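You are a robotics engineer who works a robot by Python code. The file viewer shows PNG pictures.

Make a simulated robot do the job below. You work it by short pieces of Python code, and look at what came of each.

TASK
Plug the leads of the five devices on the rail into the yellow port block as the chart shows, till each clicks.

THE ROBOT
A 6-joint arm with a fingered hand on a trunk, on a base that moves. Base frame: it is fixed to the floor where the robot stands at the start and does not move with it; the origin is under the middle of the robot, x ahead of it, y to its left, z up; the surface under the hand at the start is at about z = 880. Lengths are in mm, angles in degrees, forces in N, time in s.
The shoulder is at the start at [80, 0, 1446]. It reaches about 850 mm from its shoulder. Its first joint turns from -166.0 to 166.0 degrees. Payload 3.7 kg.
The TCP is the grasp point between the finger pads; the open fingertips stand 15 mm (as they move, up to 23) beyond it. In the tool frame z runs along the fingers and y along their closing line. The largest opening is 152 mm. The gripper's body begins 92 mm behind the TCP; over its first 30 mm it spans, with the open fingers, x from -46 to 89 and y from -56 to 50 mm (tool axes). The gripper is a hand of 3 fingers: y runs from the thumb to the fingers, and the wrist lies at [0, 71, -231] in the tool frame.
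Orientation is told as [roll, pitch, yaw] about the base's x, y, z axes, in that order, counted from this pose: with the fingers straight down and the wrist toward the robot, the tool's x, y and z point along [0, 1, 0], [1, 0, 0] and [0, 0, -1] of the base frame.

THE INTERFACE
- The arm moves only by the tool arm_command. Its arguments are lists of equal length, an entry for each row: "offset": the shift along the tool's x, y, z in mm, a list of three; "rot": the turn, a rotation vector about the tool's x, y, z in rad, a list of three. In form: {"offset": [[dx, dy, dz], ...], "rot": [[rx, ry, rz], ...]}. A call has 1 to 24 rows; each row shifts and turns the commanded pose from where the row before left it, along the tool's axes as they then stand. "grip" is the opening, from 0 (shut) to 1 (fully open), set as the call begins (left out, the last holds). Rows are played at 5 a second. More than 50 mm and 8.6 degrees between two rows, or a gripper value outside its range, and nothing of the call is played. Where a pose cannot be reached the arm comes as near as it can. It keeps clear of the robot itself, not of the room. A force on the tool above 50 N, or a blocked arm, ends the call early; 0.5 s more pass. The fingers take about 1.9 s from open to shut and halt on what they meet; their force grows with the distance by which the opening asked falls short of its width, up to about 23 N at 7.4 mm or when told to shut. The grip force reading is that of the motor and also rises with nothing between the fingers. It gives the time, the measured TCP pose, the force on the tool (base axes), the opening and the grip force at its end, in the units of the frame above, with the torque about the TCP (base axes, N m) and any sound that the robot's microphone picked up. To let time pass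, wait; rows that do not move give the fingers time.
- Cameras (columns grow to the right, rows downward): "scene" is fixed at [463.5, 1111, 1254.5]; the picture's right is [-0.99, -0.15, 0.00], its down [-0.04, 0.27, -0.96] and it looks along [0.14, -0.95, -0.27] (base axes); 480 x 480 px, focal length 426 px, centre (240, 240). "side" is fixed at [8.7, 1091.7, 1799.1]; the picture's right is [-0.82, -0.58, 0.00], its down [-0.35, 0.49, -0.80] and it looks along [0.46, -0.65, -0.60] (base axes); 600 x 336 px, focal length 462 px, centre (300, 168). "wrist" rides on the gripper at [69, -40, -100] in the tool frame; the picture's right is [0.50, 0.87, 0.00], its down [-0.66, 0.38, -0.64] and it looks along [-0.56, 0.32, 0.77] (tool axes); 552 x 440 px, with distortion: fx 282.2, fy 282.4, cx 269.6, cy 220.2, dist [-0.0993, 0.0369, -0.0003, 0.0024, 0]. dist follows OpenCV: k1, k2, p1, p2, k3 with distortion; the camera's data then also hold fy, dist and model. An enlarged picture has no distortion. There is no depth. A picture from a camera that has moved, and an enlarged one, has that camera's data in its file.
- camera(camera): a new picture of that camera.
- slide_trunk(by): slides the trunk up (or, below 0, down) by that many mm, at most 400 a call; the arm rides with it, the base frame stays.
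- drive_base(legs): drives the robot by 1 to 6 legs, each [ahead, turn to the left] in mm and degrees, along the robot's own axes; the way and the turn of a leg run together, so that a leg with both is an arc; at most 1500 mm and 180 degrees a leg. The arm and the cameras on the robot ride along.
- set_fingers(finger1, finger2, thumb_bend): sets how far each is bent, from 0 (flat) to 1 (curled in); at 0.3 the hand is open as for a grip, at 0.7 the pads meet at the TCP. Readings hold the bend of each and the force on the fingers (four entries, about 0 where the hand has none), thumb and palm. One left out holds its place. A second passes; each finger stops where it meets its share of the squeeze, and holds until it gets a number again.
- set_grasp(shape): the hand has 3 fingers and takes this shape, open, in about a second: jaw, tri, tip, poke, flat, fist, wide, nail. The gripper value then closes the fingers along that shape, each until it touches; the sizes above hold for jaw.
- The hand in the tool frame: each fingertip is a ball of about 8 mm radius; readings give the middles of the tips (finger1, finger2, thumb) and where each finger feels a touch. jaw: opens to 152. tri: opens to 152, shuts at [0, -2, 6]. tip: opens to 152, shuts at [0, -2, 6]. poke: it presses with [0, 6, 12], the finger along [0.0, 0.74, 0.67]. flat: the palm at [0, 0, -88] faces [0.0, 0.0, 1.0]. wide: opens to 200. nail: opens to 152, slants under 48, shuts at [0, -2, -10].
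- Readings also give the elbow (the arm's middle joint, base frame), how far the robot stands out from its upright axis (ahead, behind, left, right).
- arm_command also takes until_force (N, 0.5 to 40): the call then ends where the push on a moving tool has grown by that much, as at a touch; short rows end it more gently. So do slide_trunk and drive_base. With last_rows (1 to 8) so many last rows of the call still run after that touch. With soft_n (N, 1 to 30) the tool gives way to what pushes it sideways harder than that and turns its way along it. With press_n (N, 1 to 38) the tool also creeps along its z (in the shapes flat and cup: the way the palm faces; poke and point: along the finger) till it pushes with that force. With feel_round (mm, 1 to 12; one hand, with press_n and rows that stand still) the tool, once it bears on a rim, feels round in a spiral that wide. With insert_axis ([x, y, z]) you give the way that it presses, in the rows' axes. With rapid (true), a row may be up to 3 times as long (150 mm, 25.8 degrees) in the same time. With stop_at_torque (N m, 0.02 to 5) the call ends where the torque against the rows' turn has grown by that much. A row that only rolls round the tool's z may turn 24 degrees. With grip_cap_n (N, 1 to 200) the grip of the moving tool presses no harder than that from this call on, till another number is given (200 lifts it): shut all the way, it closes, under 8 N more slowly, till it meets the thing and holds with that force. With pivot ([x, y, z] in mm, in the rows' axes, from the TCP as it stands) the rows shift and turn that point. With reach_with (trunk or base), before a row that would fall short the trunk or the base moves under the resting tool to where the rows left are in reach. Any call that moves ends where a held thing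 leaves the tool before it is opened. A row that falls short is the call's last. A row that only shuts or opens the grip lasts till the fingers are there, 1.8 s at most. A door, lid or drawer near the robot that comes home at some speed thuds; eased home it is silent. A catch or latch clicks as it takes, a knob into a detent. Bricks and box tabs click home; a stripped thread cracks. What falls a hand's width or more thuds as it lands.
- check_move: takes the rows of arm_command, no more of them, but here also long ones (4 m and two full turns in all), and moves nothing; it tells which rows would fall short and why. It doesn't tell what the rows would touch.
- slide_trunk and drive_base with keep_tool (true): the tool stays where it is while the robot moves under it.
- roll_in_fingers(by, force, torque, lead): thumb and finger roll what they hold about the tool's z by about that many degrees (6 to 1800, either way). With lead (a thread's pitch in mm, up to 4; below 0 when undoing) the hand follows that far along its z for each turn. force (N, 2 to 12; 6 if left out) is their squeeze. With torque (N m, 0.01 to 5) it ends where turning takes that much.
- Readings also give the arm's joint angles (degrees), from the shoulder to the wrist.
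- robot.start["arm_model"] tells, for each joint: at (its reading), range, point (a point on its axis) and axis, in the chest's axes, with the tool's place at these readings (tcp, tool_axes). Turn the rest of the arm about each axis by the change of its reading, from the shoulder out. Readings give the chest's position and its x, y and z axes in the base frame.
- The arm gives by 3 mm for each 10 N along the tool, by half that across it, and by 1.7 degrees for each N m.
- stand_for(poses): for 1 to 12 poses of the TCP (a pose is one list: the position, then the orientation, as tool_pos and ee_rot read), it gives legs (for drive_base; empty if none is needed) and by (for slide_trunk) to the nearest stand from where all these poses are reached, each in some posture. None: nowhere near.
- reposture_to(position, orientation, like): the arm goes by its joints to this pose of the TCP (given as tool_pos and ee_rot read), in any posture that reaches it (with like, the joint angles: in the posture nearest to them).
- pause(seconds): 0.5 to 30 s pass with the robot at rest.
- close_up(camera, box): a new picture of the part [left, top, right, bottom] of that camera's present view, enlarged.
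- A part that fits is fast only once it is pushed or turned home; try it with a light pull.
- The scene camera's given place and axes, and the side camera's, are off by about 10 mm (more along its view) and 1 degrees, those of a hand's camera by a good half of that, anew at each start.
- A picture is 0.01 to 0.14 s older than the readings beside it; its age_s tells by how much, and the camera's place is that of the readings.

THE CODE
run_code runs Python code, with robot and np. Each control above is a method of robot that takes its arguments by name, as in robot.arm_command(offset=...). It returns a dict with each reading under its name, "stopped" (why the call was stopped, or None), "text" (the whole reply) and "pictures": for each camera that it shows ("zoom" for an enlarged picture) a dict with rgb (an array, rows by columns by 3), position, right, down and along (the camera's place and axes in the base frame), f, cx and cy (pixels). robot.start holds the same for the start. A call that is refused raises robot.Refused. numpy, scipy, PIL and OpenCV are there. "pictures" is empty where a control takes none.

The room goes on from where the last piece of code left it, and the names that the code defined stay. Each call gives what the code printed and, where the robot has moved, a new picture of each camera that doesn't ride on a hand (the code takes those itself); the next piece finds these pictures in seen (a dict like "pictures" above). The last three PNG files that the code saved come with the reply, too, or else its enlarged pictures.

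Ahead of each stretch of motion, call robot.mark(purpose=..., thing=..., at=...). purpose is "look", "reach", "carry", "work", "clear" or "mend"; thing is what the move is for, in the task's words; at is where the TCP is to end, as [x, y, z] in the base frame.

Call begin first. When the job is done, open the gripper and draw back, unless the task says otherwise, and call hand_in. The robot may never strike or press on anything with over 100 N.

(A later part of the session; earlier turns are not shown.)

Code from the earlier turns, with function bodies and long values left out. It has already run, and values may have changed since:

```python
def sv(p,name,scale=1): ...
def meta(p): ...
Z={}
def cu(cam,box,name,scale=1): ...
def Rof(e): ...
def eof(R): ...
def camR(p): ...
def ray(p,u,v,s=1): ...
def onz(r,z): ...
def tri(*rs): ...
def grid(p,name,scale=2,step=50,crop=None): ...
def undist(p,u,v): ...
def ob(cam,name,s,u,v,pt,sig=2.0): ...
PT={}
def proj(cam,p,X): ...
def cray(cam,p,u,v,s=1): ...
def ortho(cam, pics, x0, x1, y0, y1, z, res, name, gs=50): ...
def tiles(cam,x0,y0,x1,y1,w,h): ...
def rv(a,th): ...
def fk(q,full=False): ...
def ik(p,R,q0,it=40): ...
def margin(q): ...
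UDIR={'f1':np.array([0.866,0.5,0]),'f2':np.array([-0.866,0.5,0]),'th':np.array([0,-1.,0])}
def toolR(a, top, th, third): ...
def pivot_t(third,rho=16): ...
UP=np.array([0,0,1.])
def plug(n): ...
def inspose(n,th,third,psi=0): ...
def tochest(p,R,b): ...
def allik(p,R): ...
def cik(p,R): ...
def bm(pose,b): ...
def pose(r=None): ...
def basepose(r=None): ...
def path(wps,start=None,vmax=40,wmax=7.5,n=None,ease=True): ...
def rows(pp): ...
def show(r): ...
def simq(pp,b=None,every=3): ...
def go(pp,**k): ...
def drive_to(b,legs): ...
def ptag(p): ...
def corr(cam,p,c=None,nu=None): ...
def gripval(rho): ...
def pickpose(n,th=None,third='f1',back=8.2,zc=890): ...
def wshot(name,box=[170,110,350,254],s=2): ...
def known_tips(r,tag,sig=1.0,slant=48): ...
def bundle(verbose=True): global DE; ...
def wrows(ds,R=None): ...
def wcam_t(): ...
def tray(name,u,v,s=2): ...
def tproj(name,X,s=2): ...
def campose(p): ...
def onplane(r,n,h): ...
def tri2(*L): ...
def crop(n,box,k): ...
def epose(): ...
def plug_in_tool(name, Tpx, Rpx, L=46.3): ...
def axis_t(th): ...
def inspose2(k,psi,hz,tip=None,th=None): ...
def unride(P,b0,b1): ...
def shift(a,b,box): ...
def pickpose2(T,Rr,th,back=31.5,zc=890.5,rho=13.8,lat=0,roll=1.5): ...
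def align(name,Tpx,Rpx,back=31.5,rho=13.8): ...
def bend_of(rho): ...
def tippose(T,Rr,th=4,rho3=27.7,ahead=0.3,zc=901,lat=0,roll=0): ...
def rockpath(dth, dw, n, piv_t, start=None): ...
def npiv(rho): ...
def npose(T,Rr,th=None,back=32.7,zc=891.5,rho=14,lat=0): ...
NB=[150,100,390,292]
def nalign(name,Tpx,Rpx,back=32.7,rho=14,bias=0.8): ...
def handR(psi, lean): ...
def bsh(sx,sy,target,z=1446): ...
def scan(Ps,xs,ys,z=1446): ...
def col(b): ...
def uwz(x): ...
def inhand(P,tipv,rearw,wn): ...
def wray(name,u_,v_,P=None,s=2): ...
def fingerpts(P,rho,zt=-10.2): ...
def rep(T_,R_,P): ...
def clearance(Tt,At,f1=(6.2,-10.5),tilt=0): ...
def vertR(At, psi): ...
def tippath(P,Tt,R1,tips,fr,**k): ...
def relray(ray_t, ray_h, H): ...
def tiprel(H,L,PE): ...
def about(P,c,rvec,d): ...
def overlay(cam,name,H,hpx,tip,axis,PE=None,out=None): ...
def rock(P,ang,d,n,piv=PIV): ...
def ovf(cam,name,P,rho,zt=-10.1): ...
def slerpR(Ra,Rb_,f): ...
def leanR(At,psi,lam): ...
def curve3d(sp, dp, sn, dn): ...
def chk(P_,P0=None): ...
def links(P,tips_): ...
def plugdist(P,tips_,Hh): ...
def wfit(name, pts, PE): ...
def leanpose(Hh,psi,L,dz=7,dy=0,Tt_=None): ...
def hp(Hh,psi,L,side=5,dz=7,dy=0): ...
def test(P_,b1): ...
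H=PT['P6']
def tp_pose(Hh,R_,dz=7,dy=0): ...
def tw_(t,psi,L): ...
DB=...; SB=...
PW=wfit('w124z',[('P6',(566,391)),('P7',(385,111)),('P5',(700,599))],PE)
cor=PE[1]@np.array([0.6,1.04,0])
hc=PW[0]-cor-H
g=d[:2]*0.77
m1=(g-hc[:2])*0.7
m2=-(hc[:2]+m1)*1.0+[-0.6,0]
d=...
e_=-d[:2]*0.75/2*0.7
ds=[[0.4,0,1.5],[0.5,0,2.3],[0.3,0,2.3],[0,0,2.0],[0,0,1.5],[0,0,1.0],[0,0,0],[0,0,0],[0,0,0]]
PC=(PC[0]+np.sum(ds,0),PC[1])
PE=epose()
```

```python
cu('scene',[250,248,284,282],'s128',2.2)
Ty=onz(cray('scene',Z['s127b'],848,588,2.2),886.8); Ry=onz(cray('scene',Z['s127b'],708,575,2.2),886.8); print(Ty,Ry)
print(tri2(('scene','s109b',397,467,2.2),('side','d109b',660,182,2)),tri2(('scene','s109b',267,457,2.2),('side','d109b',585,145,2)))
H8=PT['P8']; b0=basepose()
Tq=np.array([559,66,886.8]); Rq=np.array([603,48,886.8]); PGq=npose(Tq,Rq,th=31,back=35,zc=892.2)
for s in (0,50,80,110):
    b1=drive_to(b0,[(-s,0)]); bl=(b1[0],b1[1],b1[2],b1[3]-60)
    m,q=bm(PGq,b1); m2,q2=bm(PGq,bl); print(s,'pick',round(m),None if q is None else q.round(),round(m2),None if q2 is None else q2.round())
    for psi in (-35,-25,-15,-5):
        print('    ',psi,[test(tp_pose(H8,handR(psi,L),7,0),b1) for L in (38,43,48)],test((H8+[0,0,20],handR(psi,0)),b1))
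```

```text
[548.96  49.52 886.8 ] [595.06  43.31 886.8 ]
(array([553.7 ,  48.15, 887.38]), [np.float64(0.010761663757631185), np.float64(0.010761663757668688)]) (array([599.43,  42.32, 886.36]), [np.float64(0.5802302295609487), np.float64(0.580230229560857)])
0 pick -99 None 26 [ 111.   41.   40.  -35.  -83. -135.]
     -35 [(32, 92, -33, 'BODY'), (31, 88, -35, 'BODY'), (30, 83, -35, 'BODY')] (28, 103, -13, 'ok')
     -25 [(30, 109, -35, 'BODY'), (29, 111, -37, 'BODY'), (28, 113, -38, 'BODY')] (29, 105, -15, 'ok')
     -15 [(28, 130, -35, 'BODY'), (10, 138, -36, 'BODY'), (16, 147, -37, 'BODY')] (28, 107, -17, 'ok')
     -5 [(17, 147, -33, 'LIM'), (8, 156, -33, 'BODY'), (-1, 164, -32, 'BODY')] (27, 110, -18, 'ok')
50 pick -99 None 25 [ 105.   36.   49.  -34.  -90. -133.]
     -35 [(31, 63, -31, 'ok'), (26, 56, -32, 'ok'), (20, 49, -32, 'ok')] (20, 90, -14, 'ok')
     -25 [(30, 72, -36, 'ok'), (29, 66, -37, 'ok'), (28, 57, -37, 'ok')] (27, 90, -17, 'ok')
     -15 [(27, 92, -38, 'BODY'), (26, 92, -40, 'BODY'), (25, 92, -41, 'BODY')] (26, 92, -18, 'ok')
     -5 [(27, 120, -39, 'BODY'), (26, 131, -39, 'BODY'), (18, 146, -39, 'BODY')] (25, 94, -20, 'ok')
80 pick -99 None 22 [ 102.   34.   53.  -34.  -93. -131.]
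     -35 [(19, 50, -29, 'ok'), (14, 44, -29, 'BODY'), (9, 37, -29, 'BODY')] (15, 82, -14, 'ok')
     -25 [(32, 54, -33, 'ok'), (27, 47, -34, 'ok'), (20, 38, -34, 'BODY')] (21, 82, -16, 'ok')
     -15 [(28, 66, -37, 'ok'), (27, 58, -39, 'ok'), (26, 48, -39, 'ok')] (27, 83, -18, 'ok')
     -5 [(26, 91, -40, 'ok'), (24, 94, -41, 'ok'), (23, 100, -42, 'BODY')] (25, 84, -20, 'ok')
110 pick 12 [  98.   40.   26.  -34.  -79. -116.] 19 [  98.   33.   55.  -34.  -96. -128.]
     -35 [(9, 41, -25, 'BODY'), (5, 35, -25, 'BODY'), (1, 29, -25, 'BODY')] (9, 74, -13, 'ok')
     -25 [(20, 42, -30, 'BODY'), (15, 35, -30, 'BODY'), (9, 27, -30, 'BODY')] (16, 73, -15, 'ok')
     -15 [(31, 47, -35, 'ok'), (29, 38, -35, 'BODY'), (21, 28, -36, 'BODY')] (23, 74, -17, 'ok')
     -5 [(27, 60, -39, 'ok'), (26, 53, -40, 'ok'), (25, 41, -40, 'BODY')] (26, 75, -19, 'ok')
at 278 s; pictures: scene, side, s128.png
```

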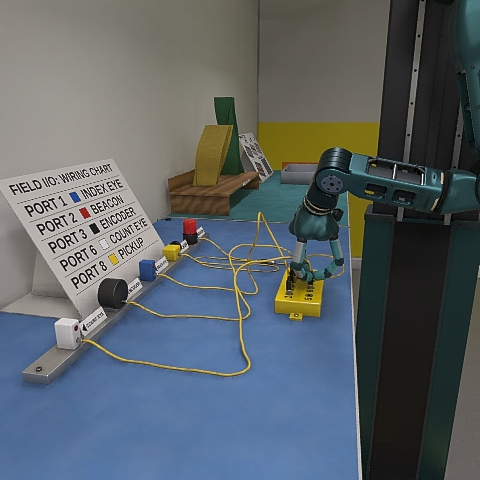

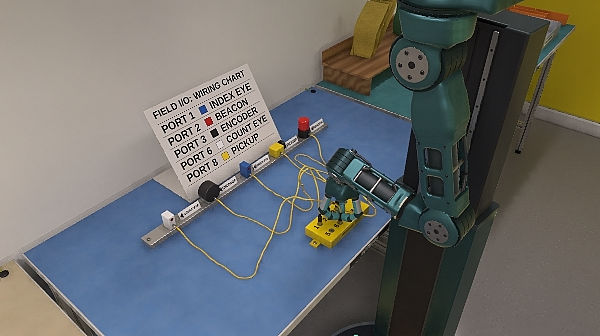

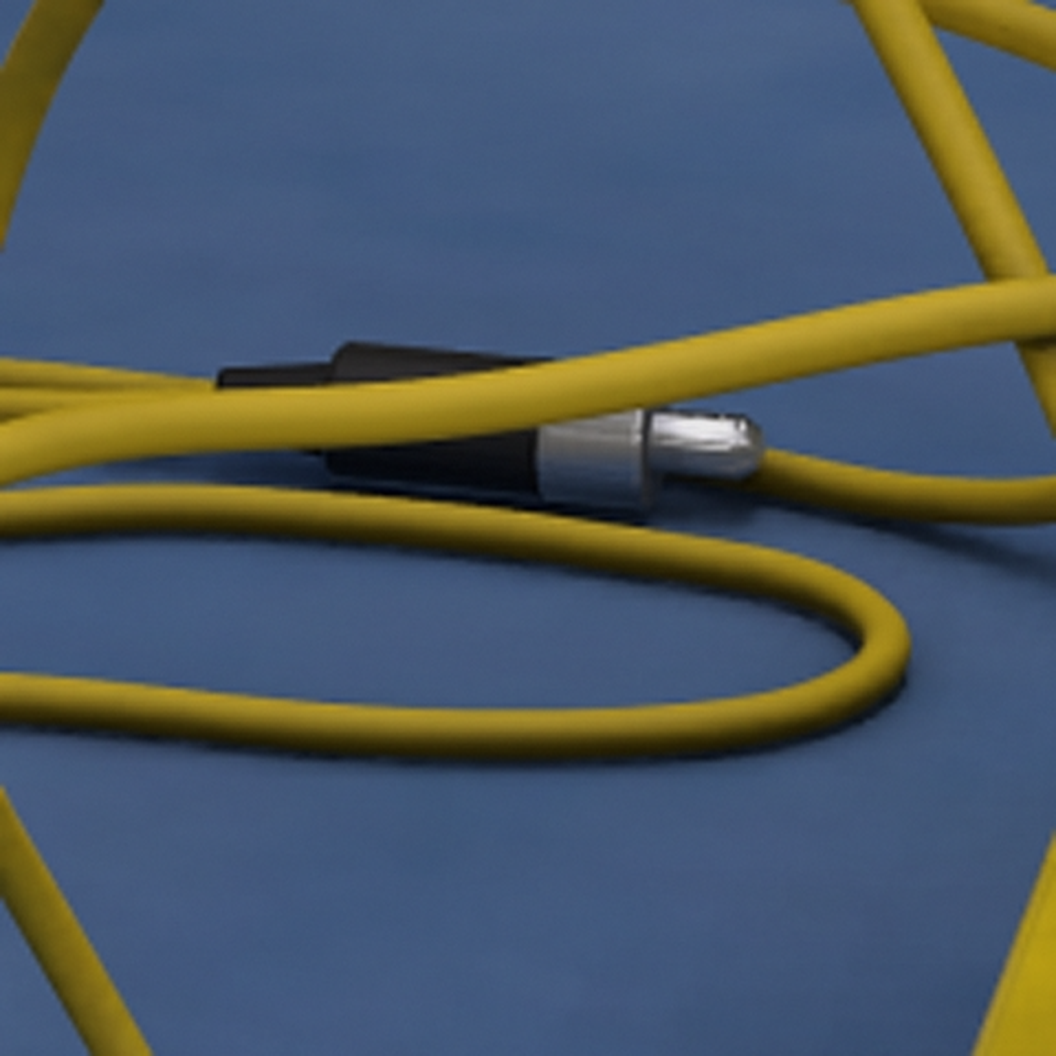

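```python
Ty=onz(cray('scene',Z['s128'],766,446,2.2),886.8); Ry=onz(cray('scene',Z['s128'],218,396,2.2),886.8); print(Ty,Ry)
for px in [(100,510),(300,514),(500,535),(700,558)]: print('own',onz(cray('scene',Z['s128'],*px,2.2),883).round(1))
for px in [(20,374),(800,477),(950,500)]: print('red',onz(cray('scene',Z['s128'],*px,2.2),883).round(1))
PG=npose(Ty,Ry,th=31,back=35,zc=892.2); print(PG[0],eof(PG[1]))
for s in (65,75,85):
    b1=drive_to(b0,[(-s,0)])
    m,q=bm(PG,b1); print(s,np.round(b1),'pick',round(m),None if q is None else q.round(),chk(unride(PG,b0,b1))[:60])
    for psi in (-25,-20,-15,-10):
        print('    ',psi,[test(tp_pose(H8,handR(psi,L),7,0),b1) for L in (40,44,48)],[test(tp_pose(H8,handR(psi,L),7,-20),b1) for L in (30,40)])
```

```text
[548.26  49.16 886.8 ] [595.44  43.02 886.8 ]
own [603.   62.5 883. ]
own [586.3  61.1 883. ]
own [569.2  63.9 883. ]
own [552.2  67.1 883. ]
red [614.4  28.8 883. ]
red [545.6  45.8 883. ]
red [532.7  49.8 883. ]
[571.8   46.09 887.06] [ 27.49 -14.92 108.92]
65 [ 233.  207.   78. 1477.] pick 25 [ 103.   34.   39.  -36.  -73. -136.] every row is in reach | fingertips at the last pose, as now 
     -25 [(30, 60, -35, 'ok'), (30, 53, -36, 'ok'), (28, 46, -36, 'ok')] [(28, 83, -32, 'BODY'), (30, 74, -36, 'ok')]
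     -20 [(28, 66, -37, 'ok'), (28, 60, -38, 'ok'), (27, 52, -38, 'ok')] [(27, 88, -33, 'BODY'), (28, 84, -37, 'BODY')]
     -15 [(27, 77, -39, 'ok'), (26, 73, -40, 'ok'), (25, 66, -40, 'ok')] [(27, 95, -34, 'ok'), (27, 96, -38, 'BODY')]
     -10 [(26, 92, -40, 'BODY'), (25, 93, -41, 'BODY'), (24, 95, -41, 'BODY')] [(27, 103, -35, 'ok'), (27, 111, -39, 'BODY')]
75 [ 231.  197.   78. 1477.] pick 27 [ 101.   33.   41.  -36.  -75. -135.] every row is in reach | fingertips at the last pose, as now 
     -25 [(31, 54, -34, 'ok'), (28, 47, -35, 'ok'), (22, 40, -35, 'BODY')] [(28, 78, -32, 'ok'), (30, 67, -35, 'ok')]
     -20 [(29, 59, -36, 'ok'), (28, 52, -37, 'ok'), (28, 44, -37, 'BODY')] [(28, 83, -33, 'ok'), (29, 75, -37, 'ok')]
     -15 [(27, 67, -38, 'ok'), (26, 61, -39, 'ok'), (26, 53, -40, 'ok')] [(27, 89, -34, 'ok'), (27, 87, -38, 'BODY')]
     -10 [(26, 80, -40, 'ok'), (25, 78, -41, 'ok'), (24, 74, -41, 'ok')] [(27, 96, -35, 'ok'), (26, 102, -39, 'BODY')]
85 [ 229.  187.   78. 1477.] pick 28 [ 100.   32.   42.  -36.  -76. -134.] every row is in reach | fingertips at the last pose, as now 
     -25 [(28, 49, -33, 'ok'), (23, 42, -34, 'BODY'), (18, 36, -34, 'BODY')] [(28, 72, -31, 'ok'), (31, 61, -34, 'ok')]
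     -20 [(30, 53, -36, 'ok'), (29, 46, -36, 'BODY'), (25, 38, -36, 'BODY')] [(28, 77, -33, 'ok'), (29, 67, -36, 'ok')]
     -15 [(28, 59, -38, 'ok'), (27, 52, -38, 'ok'), (27, 43, -39, 'BODY')] [(27, 83, -34, 'ok'), (27, 77, -38, 'ok')]
     -10 [(26, 70, -39, 'ok'), (25, 64, -40, 'ok'), (25, 57, -41, 'ok')] [(27, 90, -35, 'ok'), (26, 91, -39, 'BODY')]
at 278 s; pictures: scene, side
```

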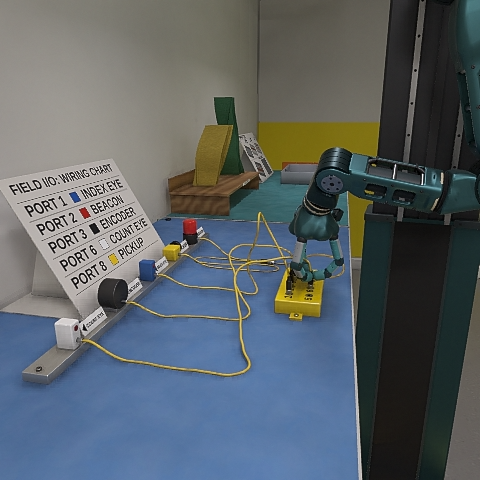

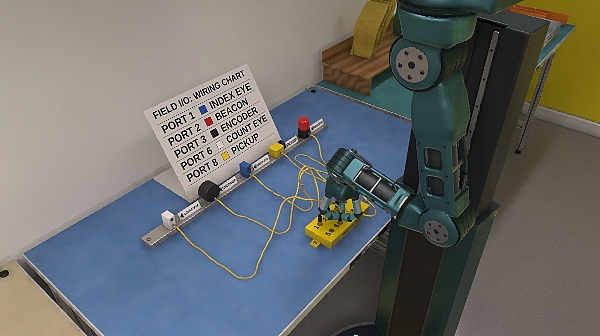

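```python
wps=[(PC[0]+[-1,0,20],PC[1]),(PC[0]+[-8,-2,45],PC[1]),(PC[0]+[-10,-8,60],handR(-5,0))]
pp=[PC,PC]+path(wps,start=PC,vmax=13,wmax=6)[1:]
print(len(pp),simq(pp)); t=robot.check_move(**rows(pp))['text']; print(t[:120])
robot.mark(purpose='clear',thing="count eye's plug",at=pp[-1][0].round().tolist())
r=go(pp,grip=gripval(18),grip_cap_n=10,until_force=8); PC=pp[-1]
cu('scene',[260,230,360,320],'s129',2.2); wshot('w129z',[100,40,460,330])
```

```text
0 [454.23 266.93 933.  ] 23 [  85  -23  124  -33  -78 -123]
    3 [453.84 266.93 944.76] 21 [  85  -23  126  -33  -80 -125]
    6 [447.42 265.58 973.14] 14 [  86  -24  133  -32  -85 -129]
    9 [444.23 258.93 993.  ] 10 [  88  -23  137  -32  -89 -131]
10 10.17157974239231
every row is in reach
fingertips at the last pose, as now bent (base frame): [[435.0, 260.0, 1001.0], [453.0, 269.0, 100
t 281.9 pos [445.1, 260.4, 992.5] rot [0.3, 0.3, 114.8] F [-0.2, -0.7, -0.6] T [-0.01, -0.01, 0.04] stopped: None
  open 20.6 bend [0.71, 0.71, 0.57] ff [0.0, 0.1, 0.0, 0.1, 0.0, 0.1] tips [[15.4, 8.7, -10.2], [-15.4, 8.9, -10.1], [0.5, -18.0, -10.2]] q [86.5, -22.4, 0.0, 136.3, -33.0, -89.4, -130.1] base [247.1, 270.7, 78.3] 1477.0
  >> joints allow a turn about the tool's z of: [30.0, -30.0]
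at 282 s; pictures: scene, side, s129.png, w129z.png
```

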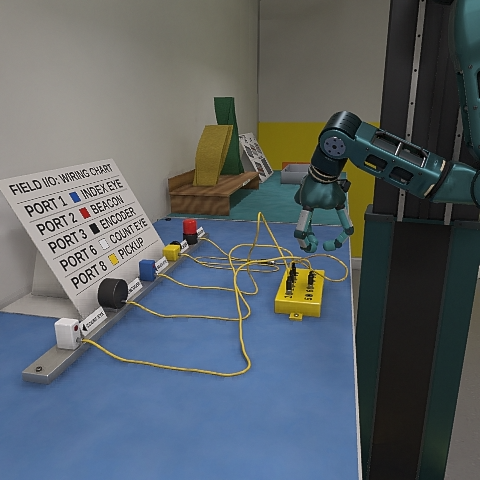

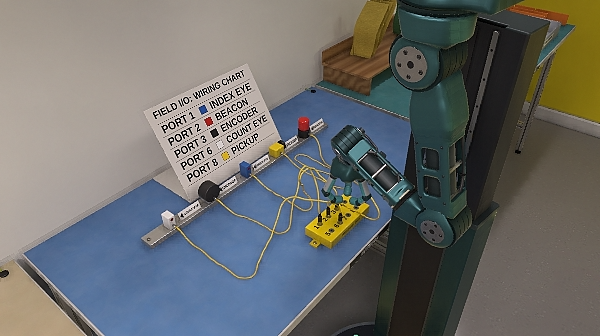

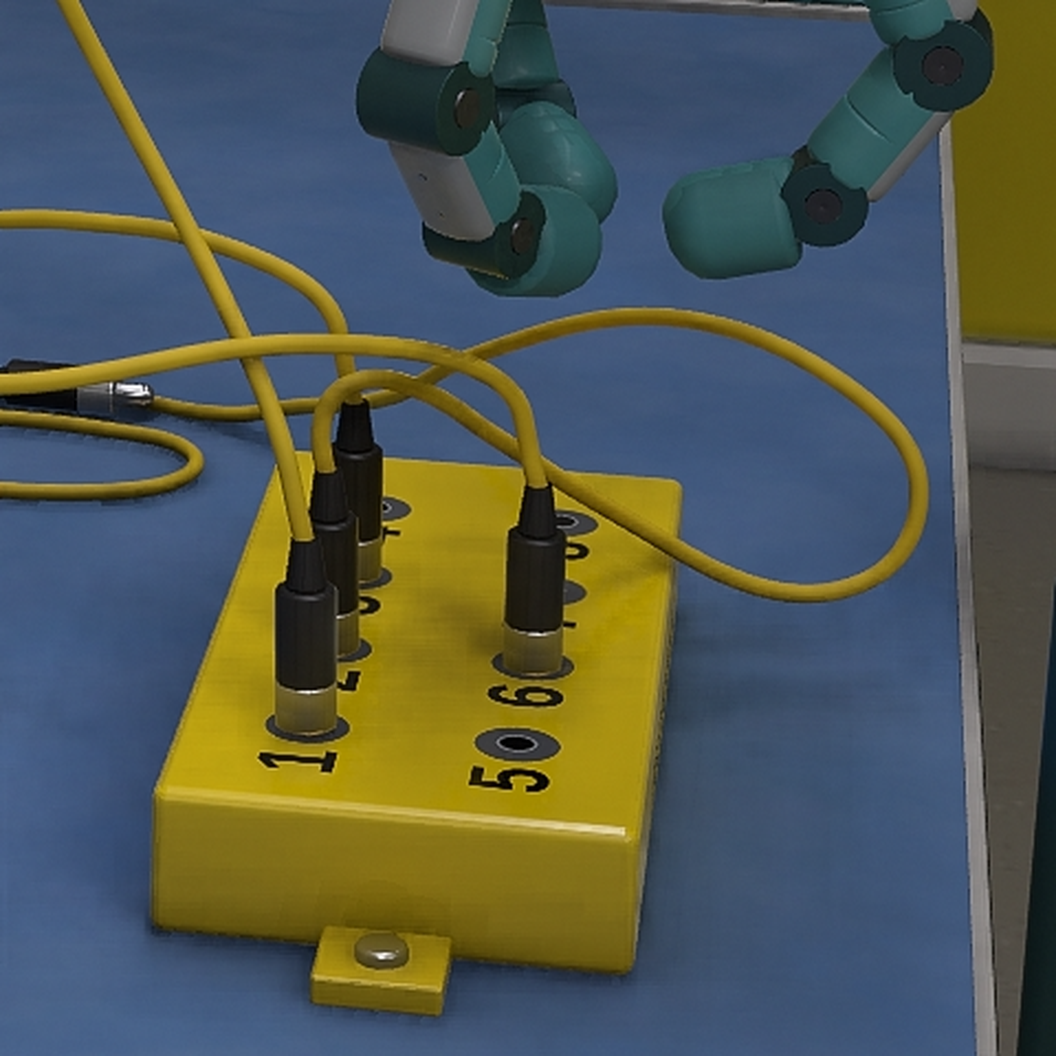

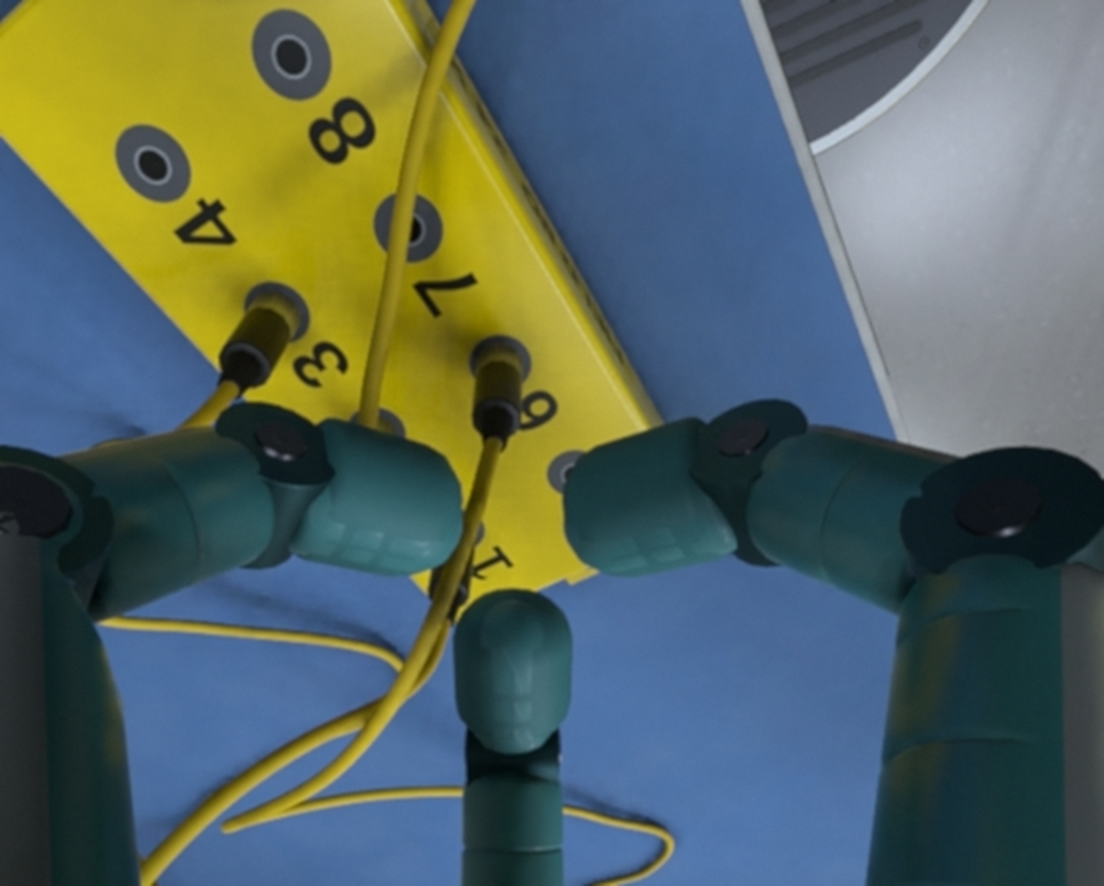

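```python
robot.mark(purpose='reach',thing="pickup's plug",at=PG[0].round().tolist())
bprev=basepose()
r=show(robot.drive_base(legs=[[-78,0]]))
b0=basepose(); PE=epose(); PC=unride(PC,b0,bprev); print(b0,PE[0],PC[0],eof(PC[1]))
cu('scene',[230,220,360,320],'s130',2.2); cu('side',[300,150,410,240],'d130',2); cu('side',[325,160,365,184],'d130b',2)
```

```text
t 283.6 pos [427.9, 181.9, 993.2] rot [0.2, 0.3, 114.7] F [-0.2, 0.7, 0.8] T [0.01, -0.05, -0.01] stopped: None
  open 20.6 bend [0.71, 0.71, 0.57] ff [0.0, 0.0, 0.0, 0.1, 0.0, 0.1] tips [[15.4, 8.7, -10.2], [-15.4, 8.9, -10.1], [0.5, -18.0, -10.2]] q [86.6, -22.5, 0.0, 136.3, -32.9, -89.3, -130.1] base [228.2, 194.3, 78.3] 1477.6
(229.0, 191.0, 78.3, 1477.6) [429.1  181.6  993.11] [426.83 179.73 993.6 ] [ -0.   0. 115.]
at 284 s; pictures: scene, side, s130.png, d130.png, d130b.png
```

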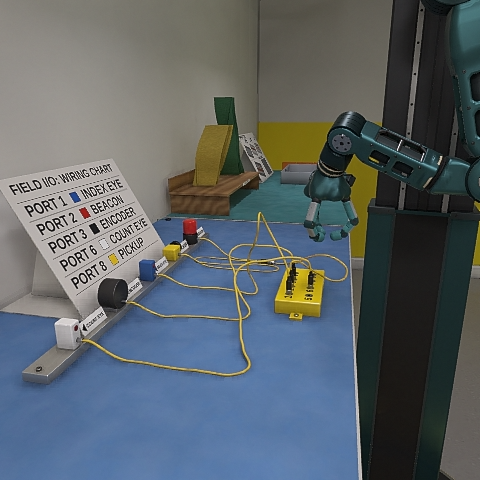

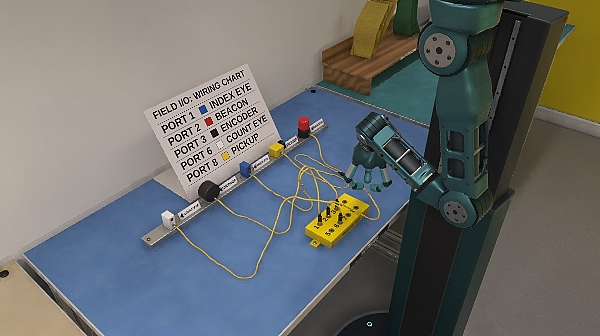

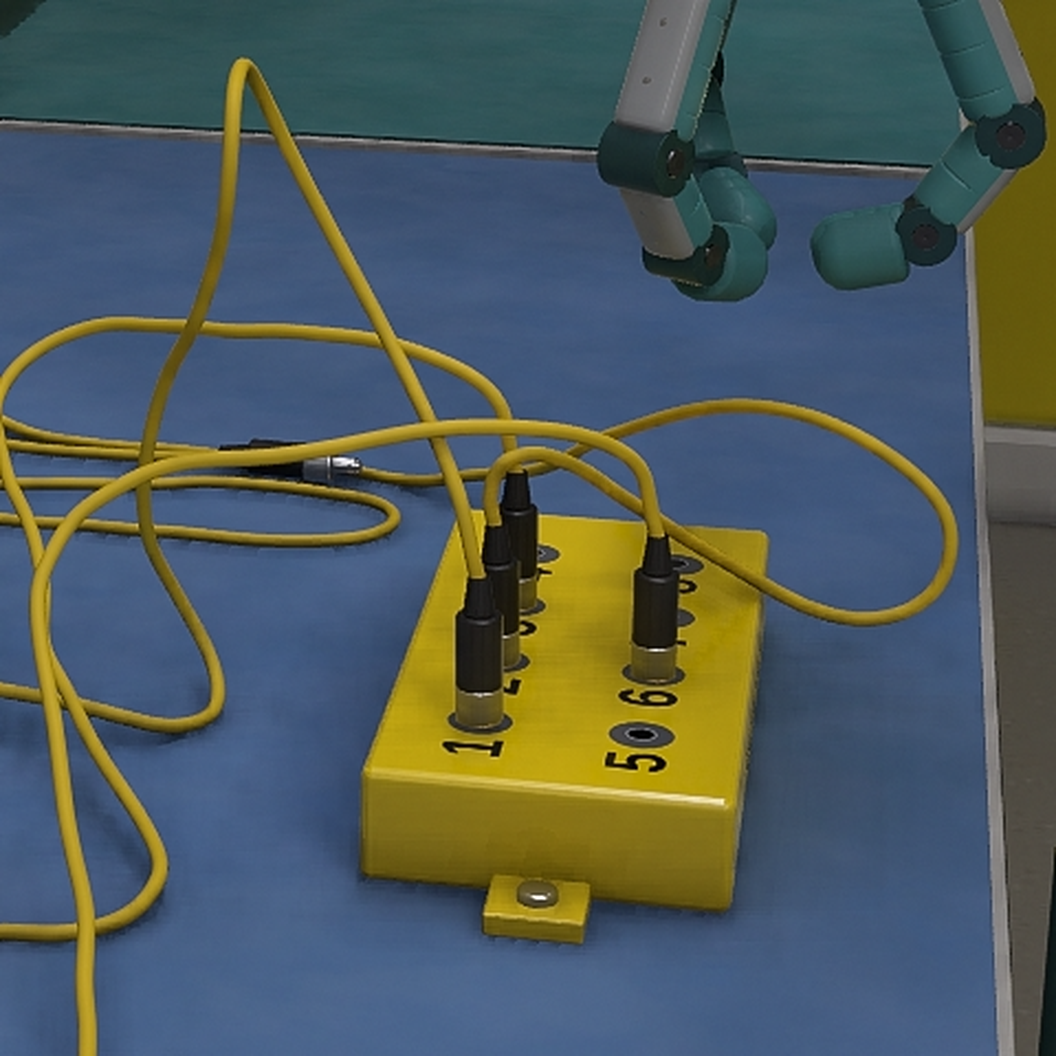

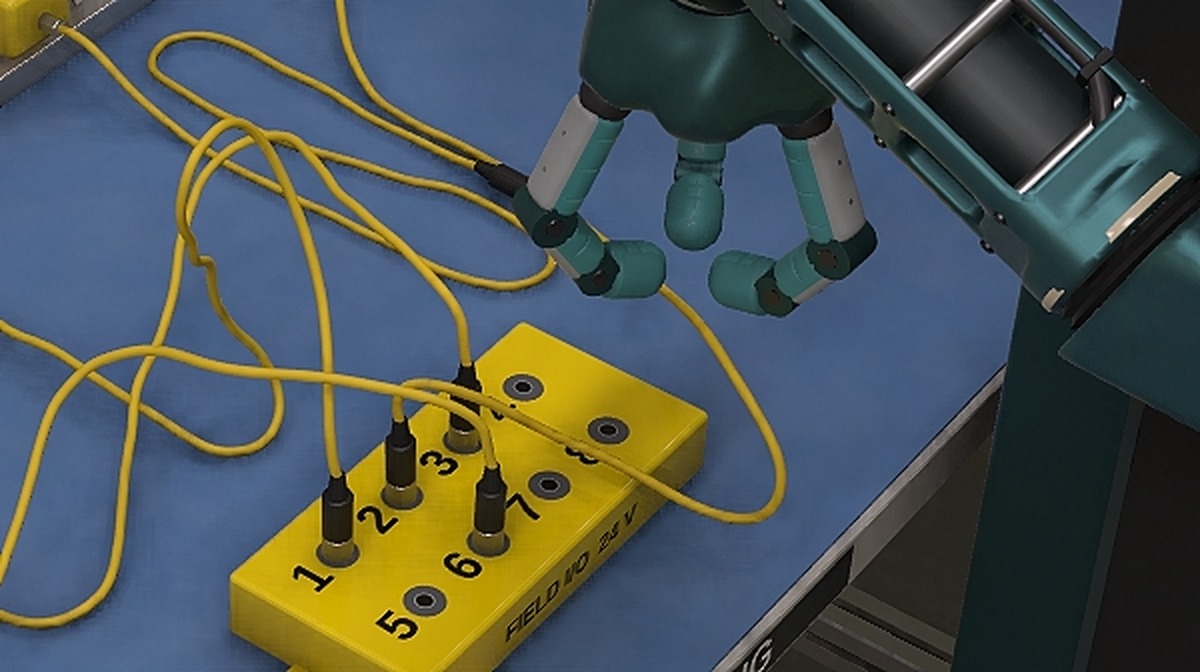

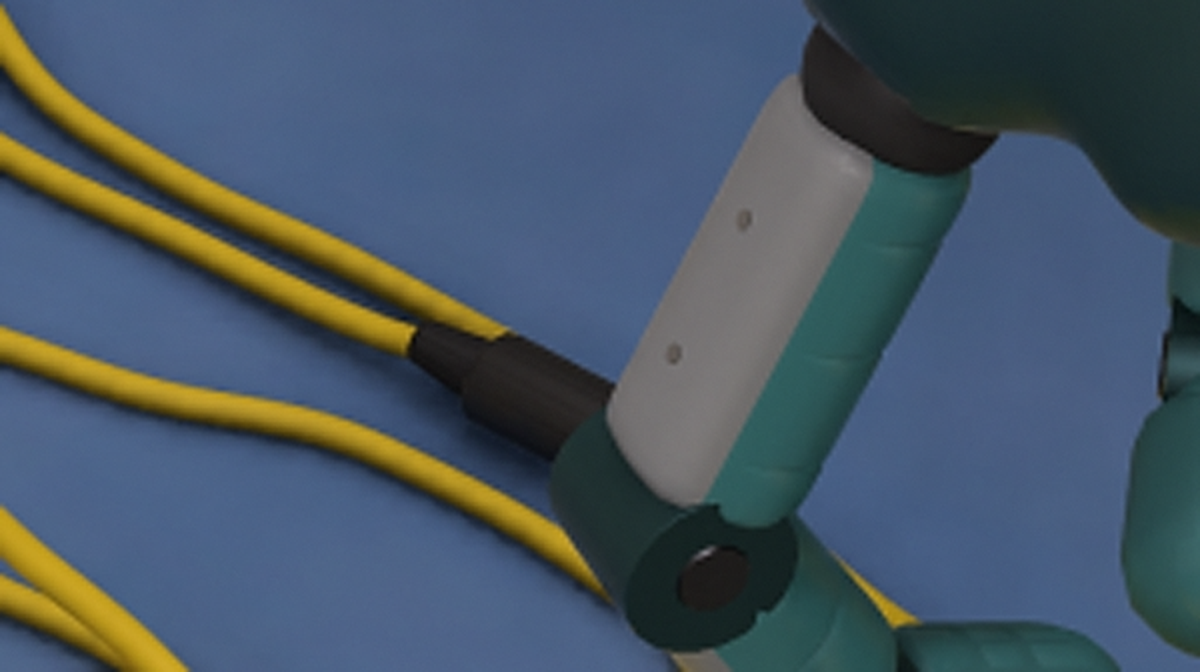

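```python
curve3d([(494,490),(505,462),(535,453),(580,468),(630,500),(690,540),(760,585),(820,612),(870,619),(920,600),(950,555),(940,500),(890,452),(820,415),(740,404),(660,415),(590,445),(520,472),(440,480),(370,472)],[(399,415),(400,390),(420,383),(470,395),(530,420),(600,455),(660,488),(720,515),(760,515),(780,480),(765,430),(730,370),(690,315),(660,288),(600,235)],'s130','d130')
Rg=PG[1]
wps=[(np.array([470,120,985.]),slerpR(PC[1],Rg,0.25)),(np.array([535,66,950.]),slerpR(PC[1],Rg,0.7)),(PG[0]+[-5,1,32],slerpR(PC[1],Rg,0.97)),(PG[0]+[-1,0,22],Rg)]
pp=path(wps,start=PC,vmax=22,wmax=6); print(len(pp),simq(pp)); t=robot.check_move(**rows(pp))['text']; print(t[:120])
if t.startswith('every'):
    r=go(pp+[pp[-1]],grip=gripval(19)); PC=pp[-1]; PE=epose(); print(PE[0],PC[0])
    wshot('w131z',NB); cu('scene',[232,232,288,288],'s131',2.2); cu('side',[320,155,370,183],'d131',2)
```

```text
(494, 490) [array([498., 265., 958.]), array([499., 242., 949.]), array([505.,  64., 886.])]
(505, 462) [array([496., 269., 967.]), array([496., 261., 964.]), array([502.,  79., 901.])]
(535, 453) [array([488., 283., 974.]), array([489., 258., 966.]), array([492.,  89., 908.])]
(580, 468) [array([477., 248., 959.]), array([479.,  93., 905.])]
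(630, 500) [array([464., 233., 945.]), array([463.,  91., 894.])]
(690, 540) [array([448., 219., 930.]), array([445.,  97., 885.])]
(760, 585) [array([428., 204., 912.]), array([424., 107., 875.])]
(820, 612) [array([411., 197., 903.]), array([406., 125., 874.])]
(870, 619) [array([397., 192., 900.]), array([394., 148., 882.])]
(920, 600) [array([384., 189., 905.]), array([383., 181., 902.])]
(950, 555) [array([380., 218., 929.]), array([377., 191., 919.])]
(940, 500) [array([387., 250., 956.]), array([380., 188., 933.])]
(890, 452) [array([401., 264., 973.]), array([394., 180., 944.])]
(820, 415) [array([419., 274., 985.]), array([412., 169., 950.])]
(740, 404) [array([439., 276., 987.]), array([434., 151., 946.])]
(660, 415) [array([458., 269., 981.]), array([456., 130., 935.])]
(590, 445) [array([475., 258., 969.]), array([476., 104., 916.])]
(520, 472) [array([492., 276., 967.]), array([493., 249., 957.]), array([497.,  78., 897.])]
(440, 480) [array([523.,  57., 886.])]
(370, 472) []
    0 [426.83 179.73 993.6 ] 10 [  88  -23  137  -32  -89 -131]
    3 [448.98 145.63 990.55] 16 [  96  -14  131  -29  -90 -141]
    6 [483.44 106.58 980.25] 22 [ 101   -3  118  -29  -93 -147]
    9 [523.01  74.38 958.31] 23 [ 101   10   97  -31  -92 -148]
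    12 [561.03  49.54 927.31] 29 [ 101   25   65  -34  -86 -143]
    14 [570.8   46.09 909.06] 33 [ 101   30   51  -35  -81 -139]
15 10.194527977768274
every row is in reach
fingertips at the last pose, as now bent (base frame): [[561.0, 49.0, 927.0], [587.0, 61.0, 913.0]
t 286.7 pos [572.6, 47.0, 909.3] rot [27.6, -14.6, 108.7] F [0.1, 0.1, 0.7] T [-0.05, 0.0, -0.01] stopped: None
  open 20.9 bend [0.71, 0.71, 0.56] ff [0.0, 0.1, 0.0, 0.0, 0.0, 0.0] tips [[15.4, 8.7, -10.2], [-15.4, 8.9, -10.1], [-0.1, -19.6, -10.3]] q [100.5, 30.7, 0.0, 49.7, -35.6, -80.6, -138.2] base [228.2, 194.5, 78.3] 1477.6
  >> joints allow a turn about the tool's z of: [20.0, -30.0]
[572.61  47.59 908.86] [570.8   46.09 909.06]
at 287 s; pictures: scene, side, w131z.png, s131.png, d131.png
```

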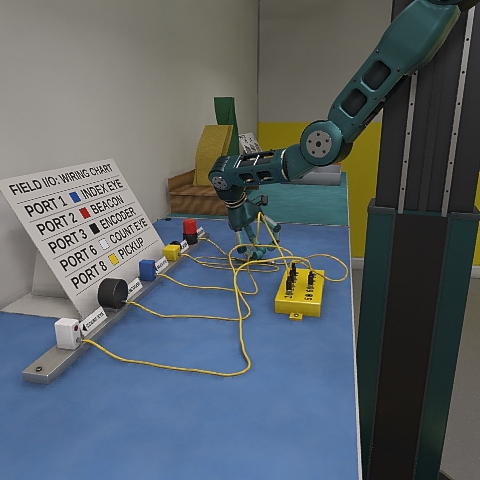

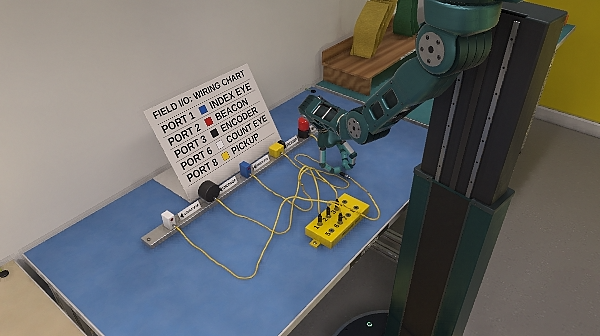

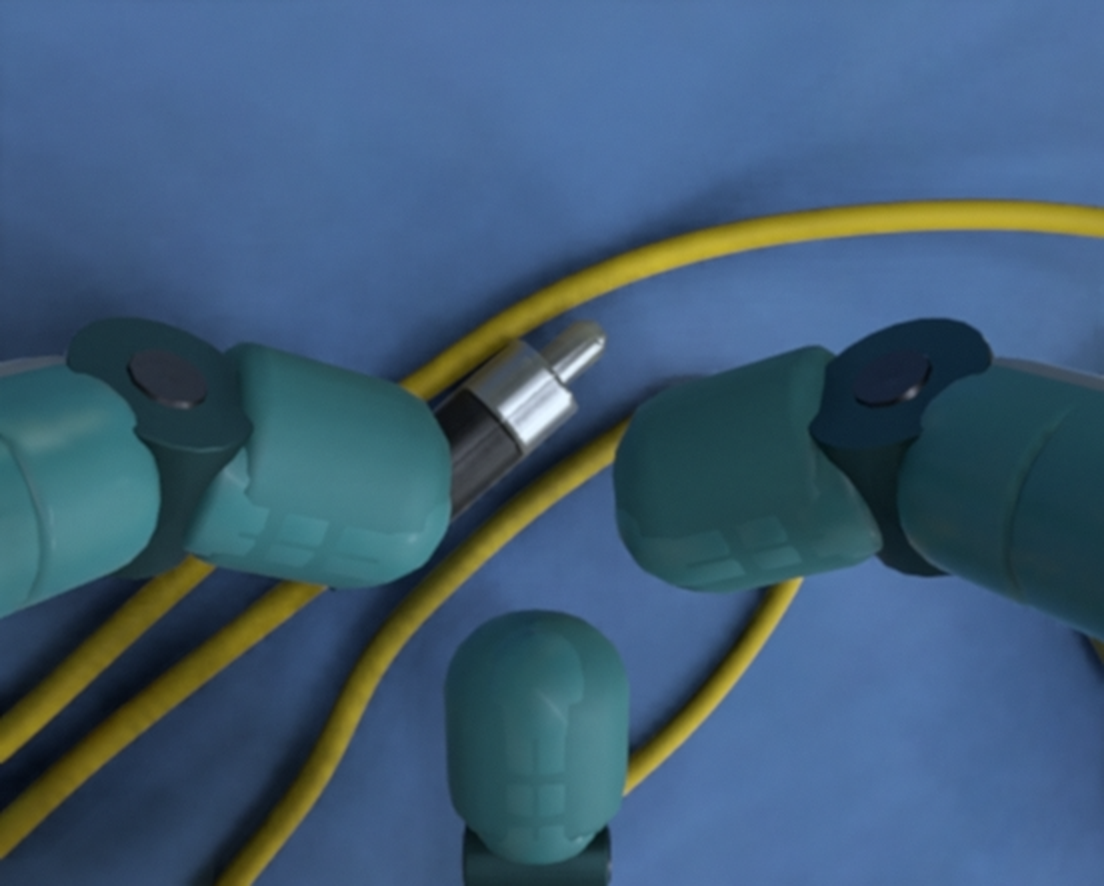

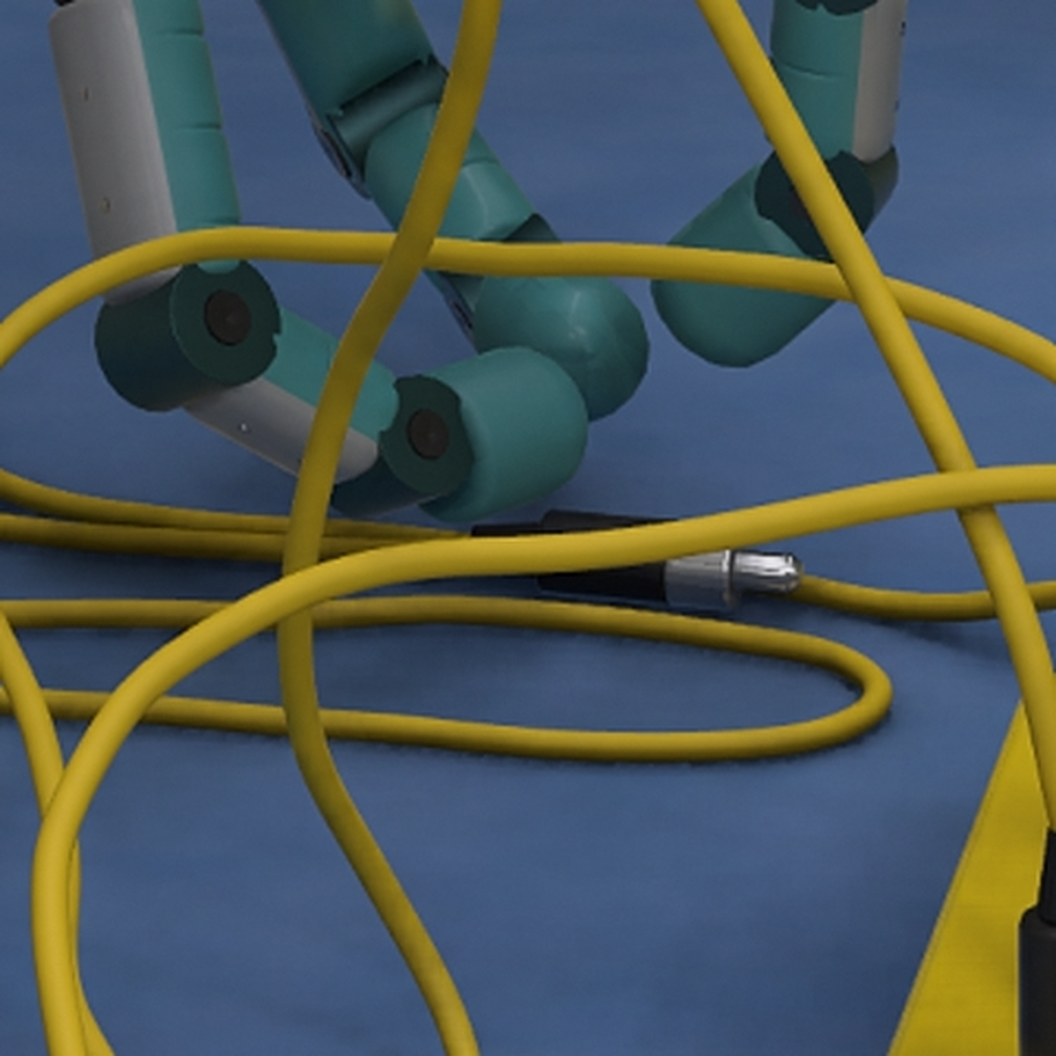

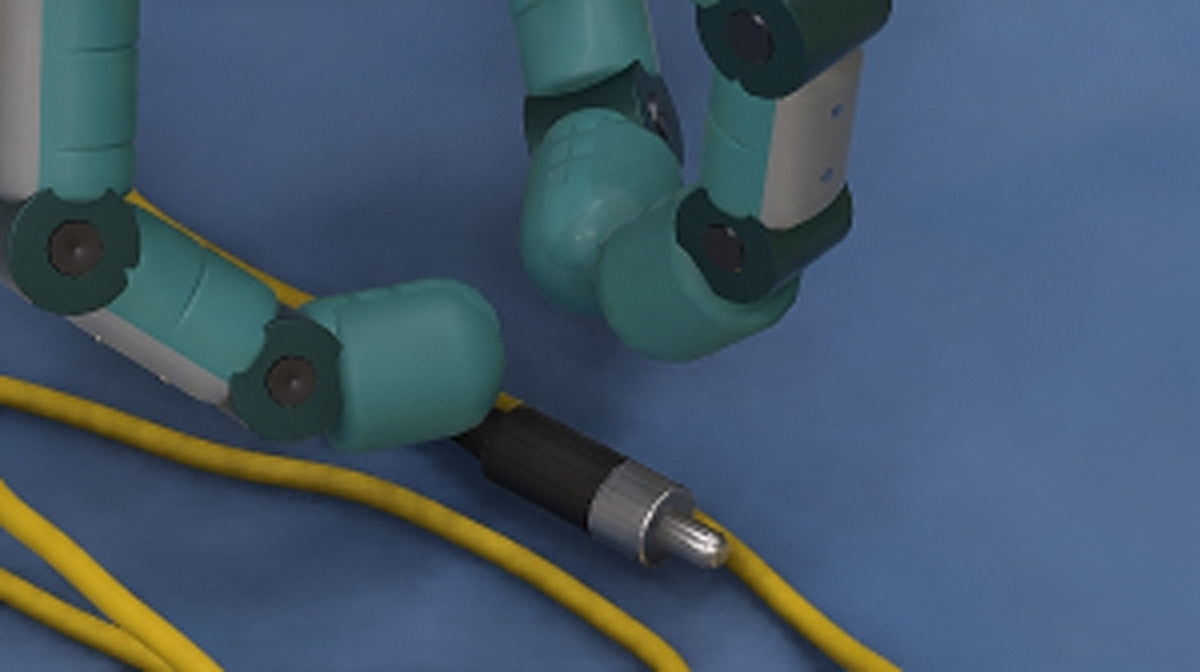

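```python
cor=PE[1]@np.array([0.6,1.04,0]); cor[2]=0
f=lambda px,z:onz(wray('w131z',*px,PE),z)+cor
tw=f((600,329),886.8); jw=f((491,420),886.8); print(tw,jw, onz(cray('side',Z['d131'],722,549,2),886.8),onz(cray('side',Z['d131'],605,488,2),886.8),onz(cray('side',Z['d130b'],415,340,2),886.8))
a_=np.array([Ry[0]-Ty[0],Ry[1]-Ty[1],0]); a_/=np.linalg.norm(a_); n_=np.array([-a_[1],a_[0],0])
for nm,L_ in (('own',[(610,443),(500,527),(400,628),(330,760),(240,875)]),('red',[(520,320),(420,383),(180,582),(20,728)]),('lead',[(300,597),(150,703)])):
    print(nm,[(round((f(px,883)-tw)@a_,1),round((f(px,883)-tw)@n_,1)) for px in L_])
Pq=npose(tw,tw+a_*47,th=31,back=35,zc=892.2); print(Pq[0])
for k in ('f2','th'):
    for rho in (18,14):
        u=UDIR[k]; s=np.radians(79); t=u*rho-UP*9.7; e=-u*np.sin(s)+UP*np.cos(s); n=u*np.cos(s)+UP*np.sin(s); l=np.cross(e,n)
        pts=[t,t+7*e+7.6*n+5.6*l,t+7*e+7.6*n-5.6*l,t-20*e]
        print(k,rho,[tuple(np.round([(Pq[0]+Pq[1]@x-tw)@a_,(Pq[0]+Pq[1]@x-tw)@n_,(Pq[0]+Pq[1]@x)[2]],1).tolist()) for x in pts])
```

```text
[548.59  49.64 886.8 ] [566.36  46.93 886.8 ] [548.94  48.92 886.8 ] [568.46  46.52 886.8 ] [595.21  44.77 886.8 ]
own [(np.float64(6.1), np.float64(16.0)), (np.float64(24.8), np.float64(14.4)), (np.float64(43.3), np.float64(15.9)), (np.float64(61.8), np.float64(24.1)), (np.float64(80.7), np.float64(28.2))]
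red [(np.float64(6.9), np.float64(-6.3)), (np.float64(21.7), np.float64(-8.6)), (np.float64(58.8), np.float64(-9.2)), (np.float64(83.5), np.float64(-8.4))]
lead [(np.float64(49.9), np.float64(2.8)), (np.float64(71.6), np.float64(0.2))]
[572.14  46.58 887.06]
f2 18 [(36.5, 15.6, 890.7), (33.8, 8.1, 882.1), (25.4, 13.7, 887.1), (46.8, 32.6, 889.0)]
f2 14 [(34.7, 12.1, 891.8), (32.0, 4.6, 883.1), (23.7, 10.2, 888.1), (45.1, 29.1, 890.0)]
th 18 [(36.5, -15.6, 890.7), (25.4, -13.7, 887.1), (33.8, -8.1, 882.1), (46.8, -32.6, 889.0)]
th 14 [(34.7, -12.1, 891.8), (23.7, -10.2, 888.1), (32.0, -4.6, 883.1), (45.1, -29.1, 890.0)]
at 287 s; pictures: none, as the robot has not moved
```

```python
dd=Pq[0]-PE[0]; print(dd)
fr=np.array([0.12,0.23,0.23,0.18,0.12,0.07,0.05]); fx=np.array([0.35,0.4,0.25,0,0,0,0])
ds=[[dd[0]*a_,dd[1]*a_,dd[2]*b_] for a_,b_ in zip(fx,fr)]+[[0,0,0]]*2
r=show(robot.arm_command(**wrows(ds,PC[1]),until_force=9))
PC=(PC[0]+np.sum(ds,0),PC[1]); PE=epose(); print(PE[0],PC[0])
wshot('w132z',NB); cu('side',[320,160,370,188],'d132',2)
```

```text
[ -0.47  -1.01 -21.8 ]
t 288.7 pos [571.3, 47.1, 886.7] rot [27.5, -14.6, 108.8] F [-0.9, 1.5, 2.6] T [0.05, -0.02, 0.01] stopped: None
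  open 21.8 bend [0.71, 0.71, 0.56] ff [0.1, 0.0, 0.1, 0.0, 0.0, 0.0] tips [[15.4, 8.7, -10.2], [-15.9, 8.6, -10.6], [-0.1, -19.6, -10.3]] q [100.6, 32.8, 0.0, 40.9, -36.3, -75.0, -134.3] base [228.2, 194.5, 78.3] 1477.6
  >> mean force: [-0.94, 0.68, 2.17]
  >> joints allow a turn about the tool's z of: [10.0, -30.0]
[571.03  46.8  888.03] [570.34  45.08 887.26]
at 289 s; pictures: scene, side, w132z.png, d132.png
```

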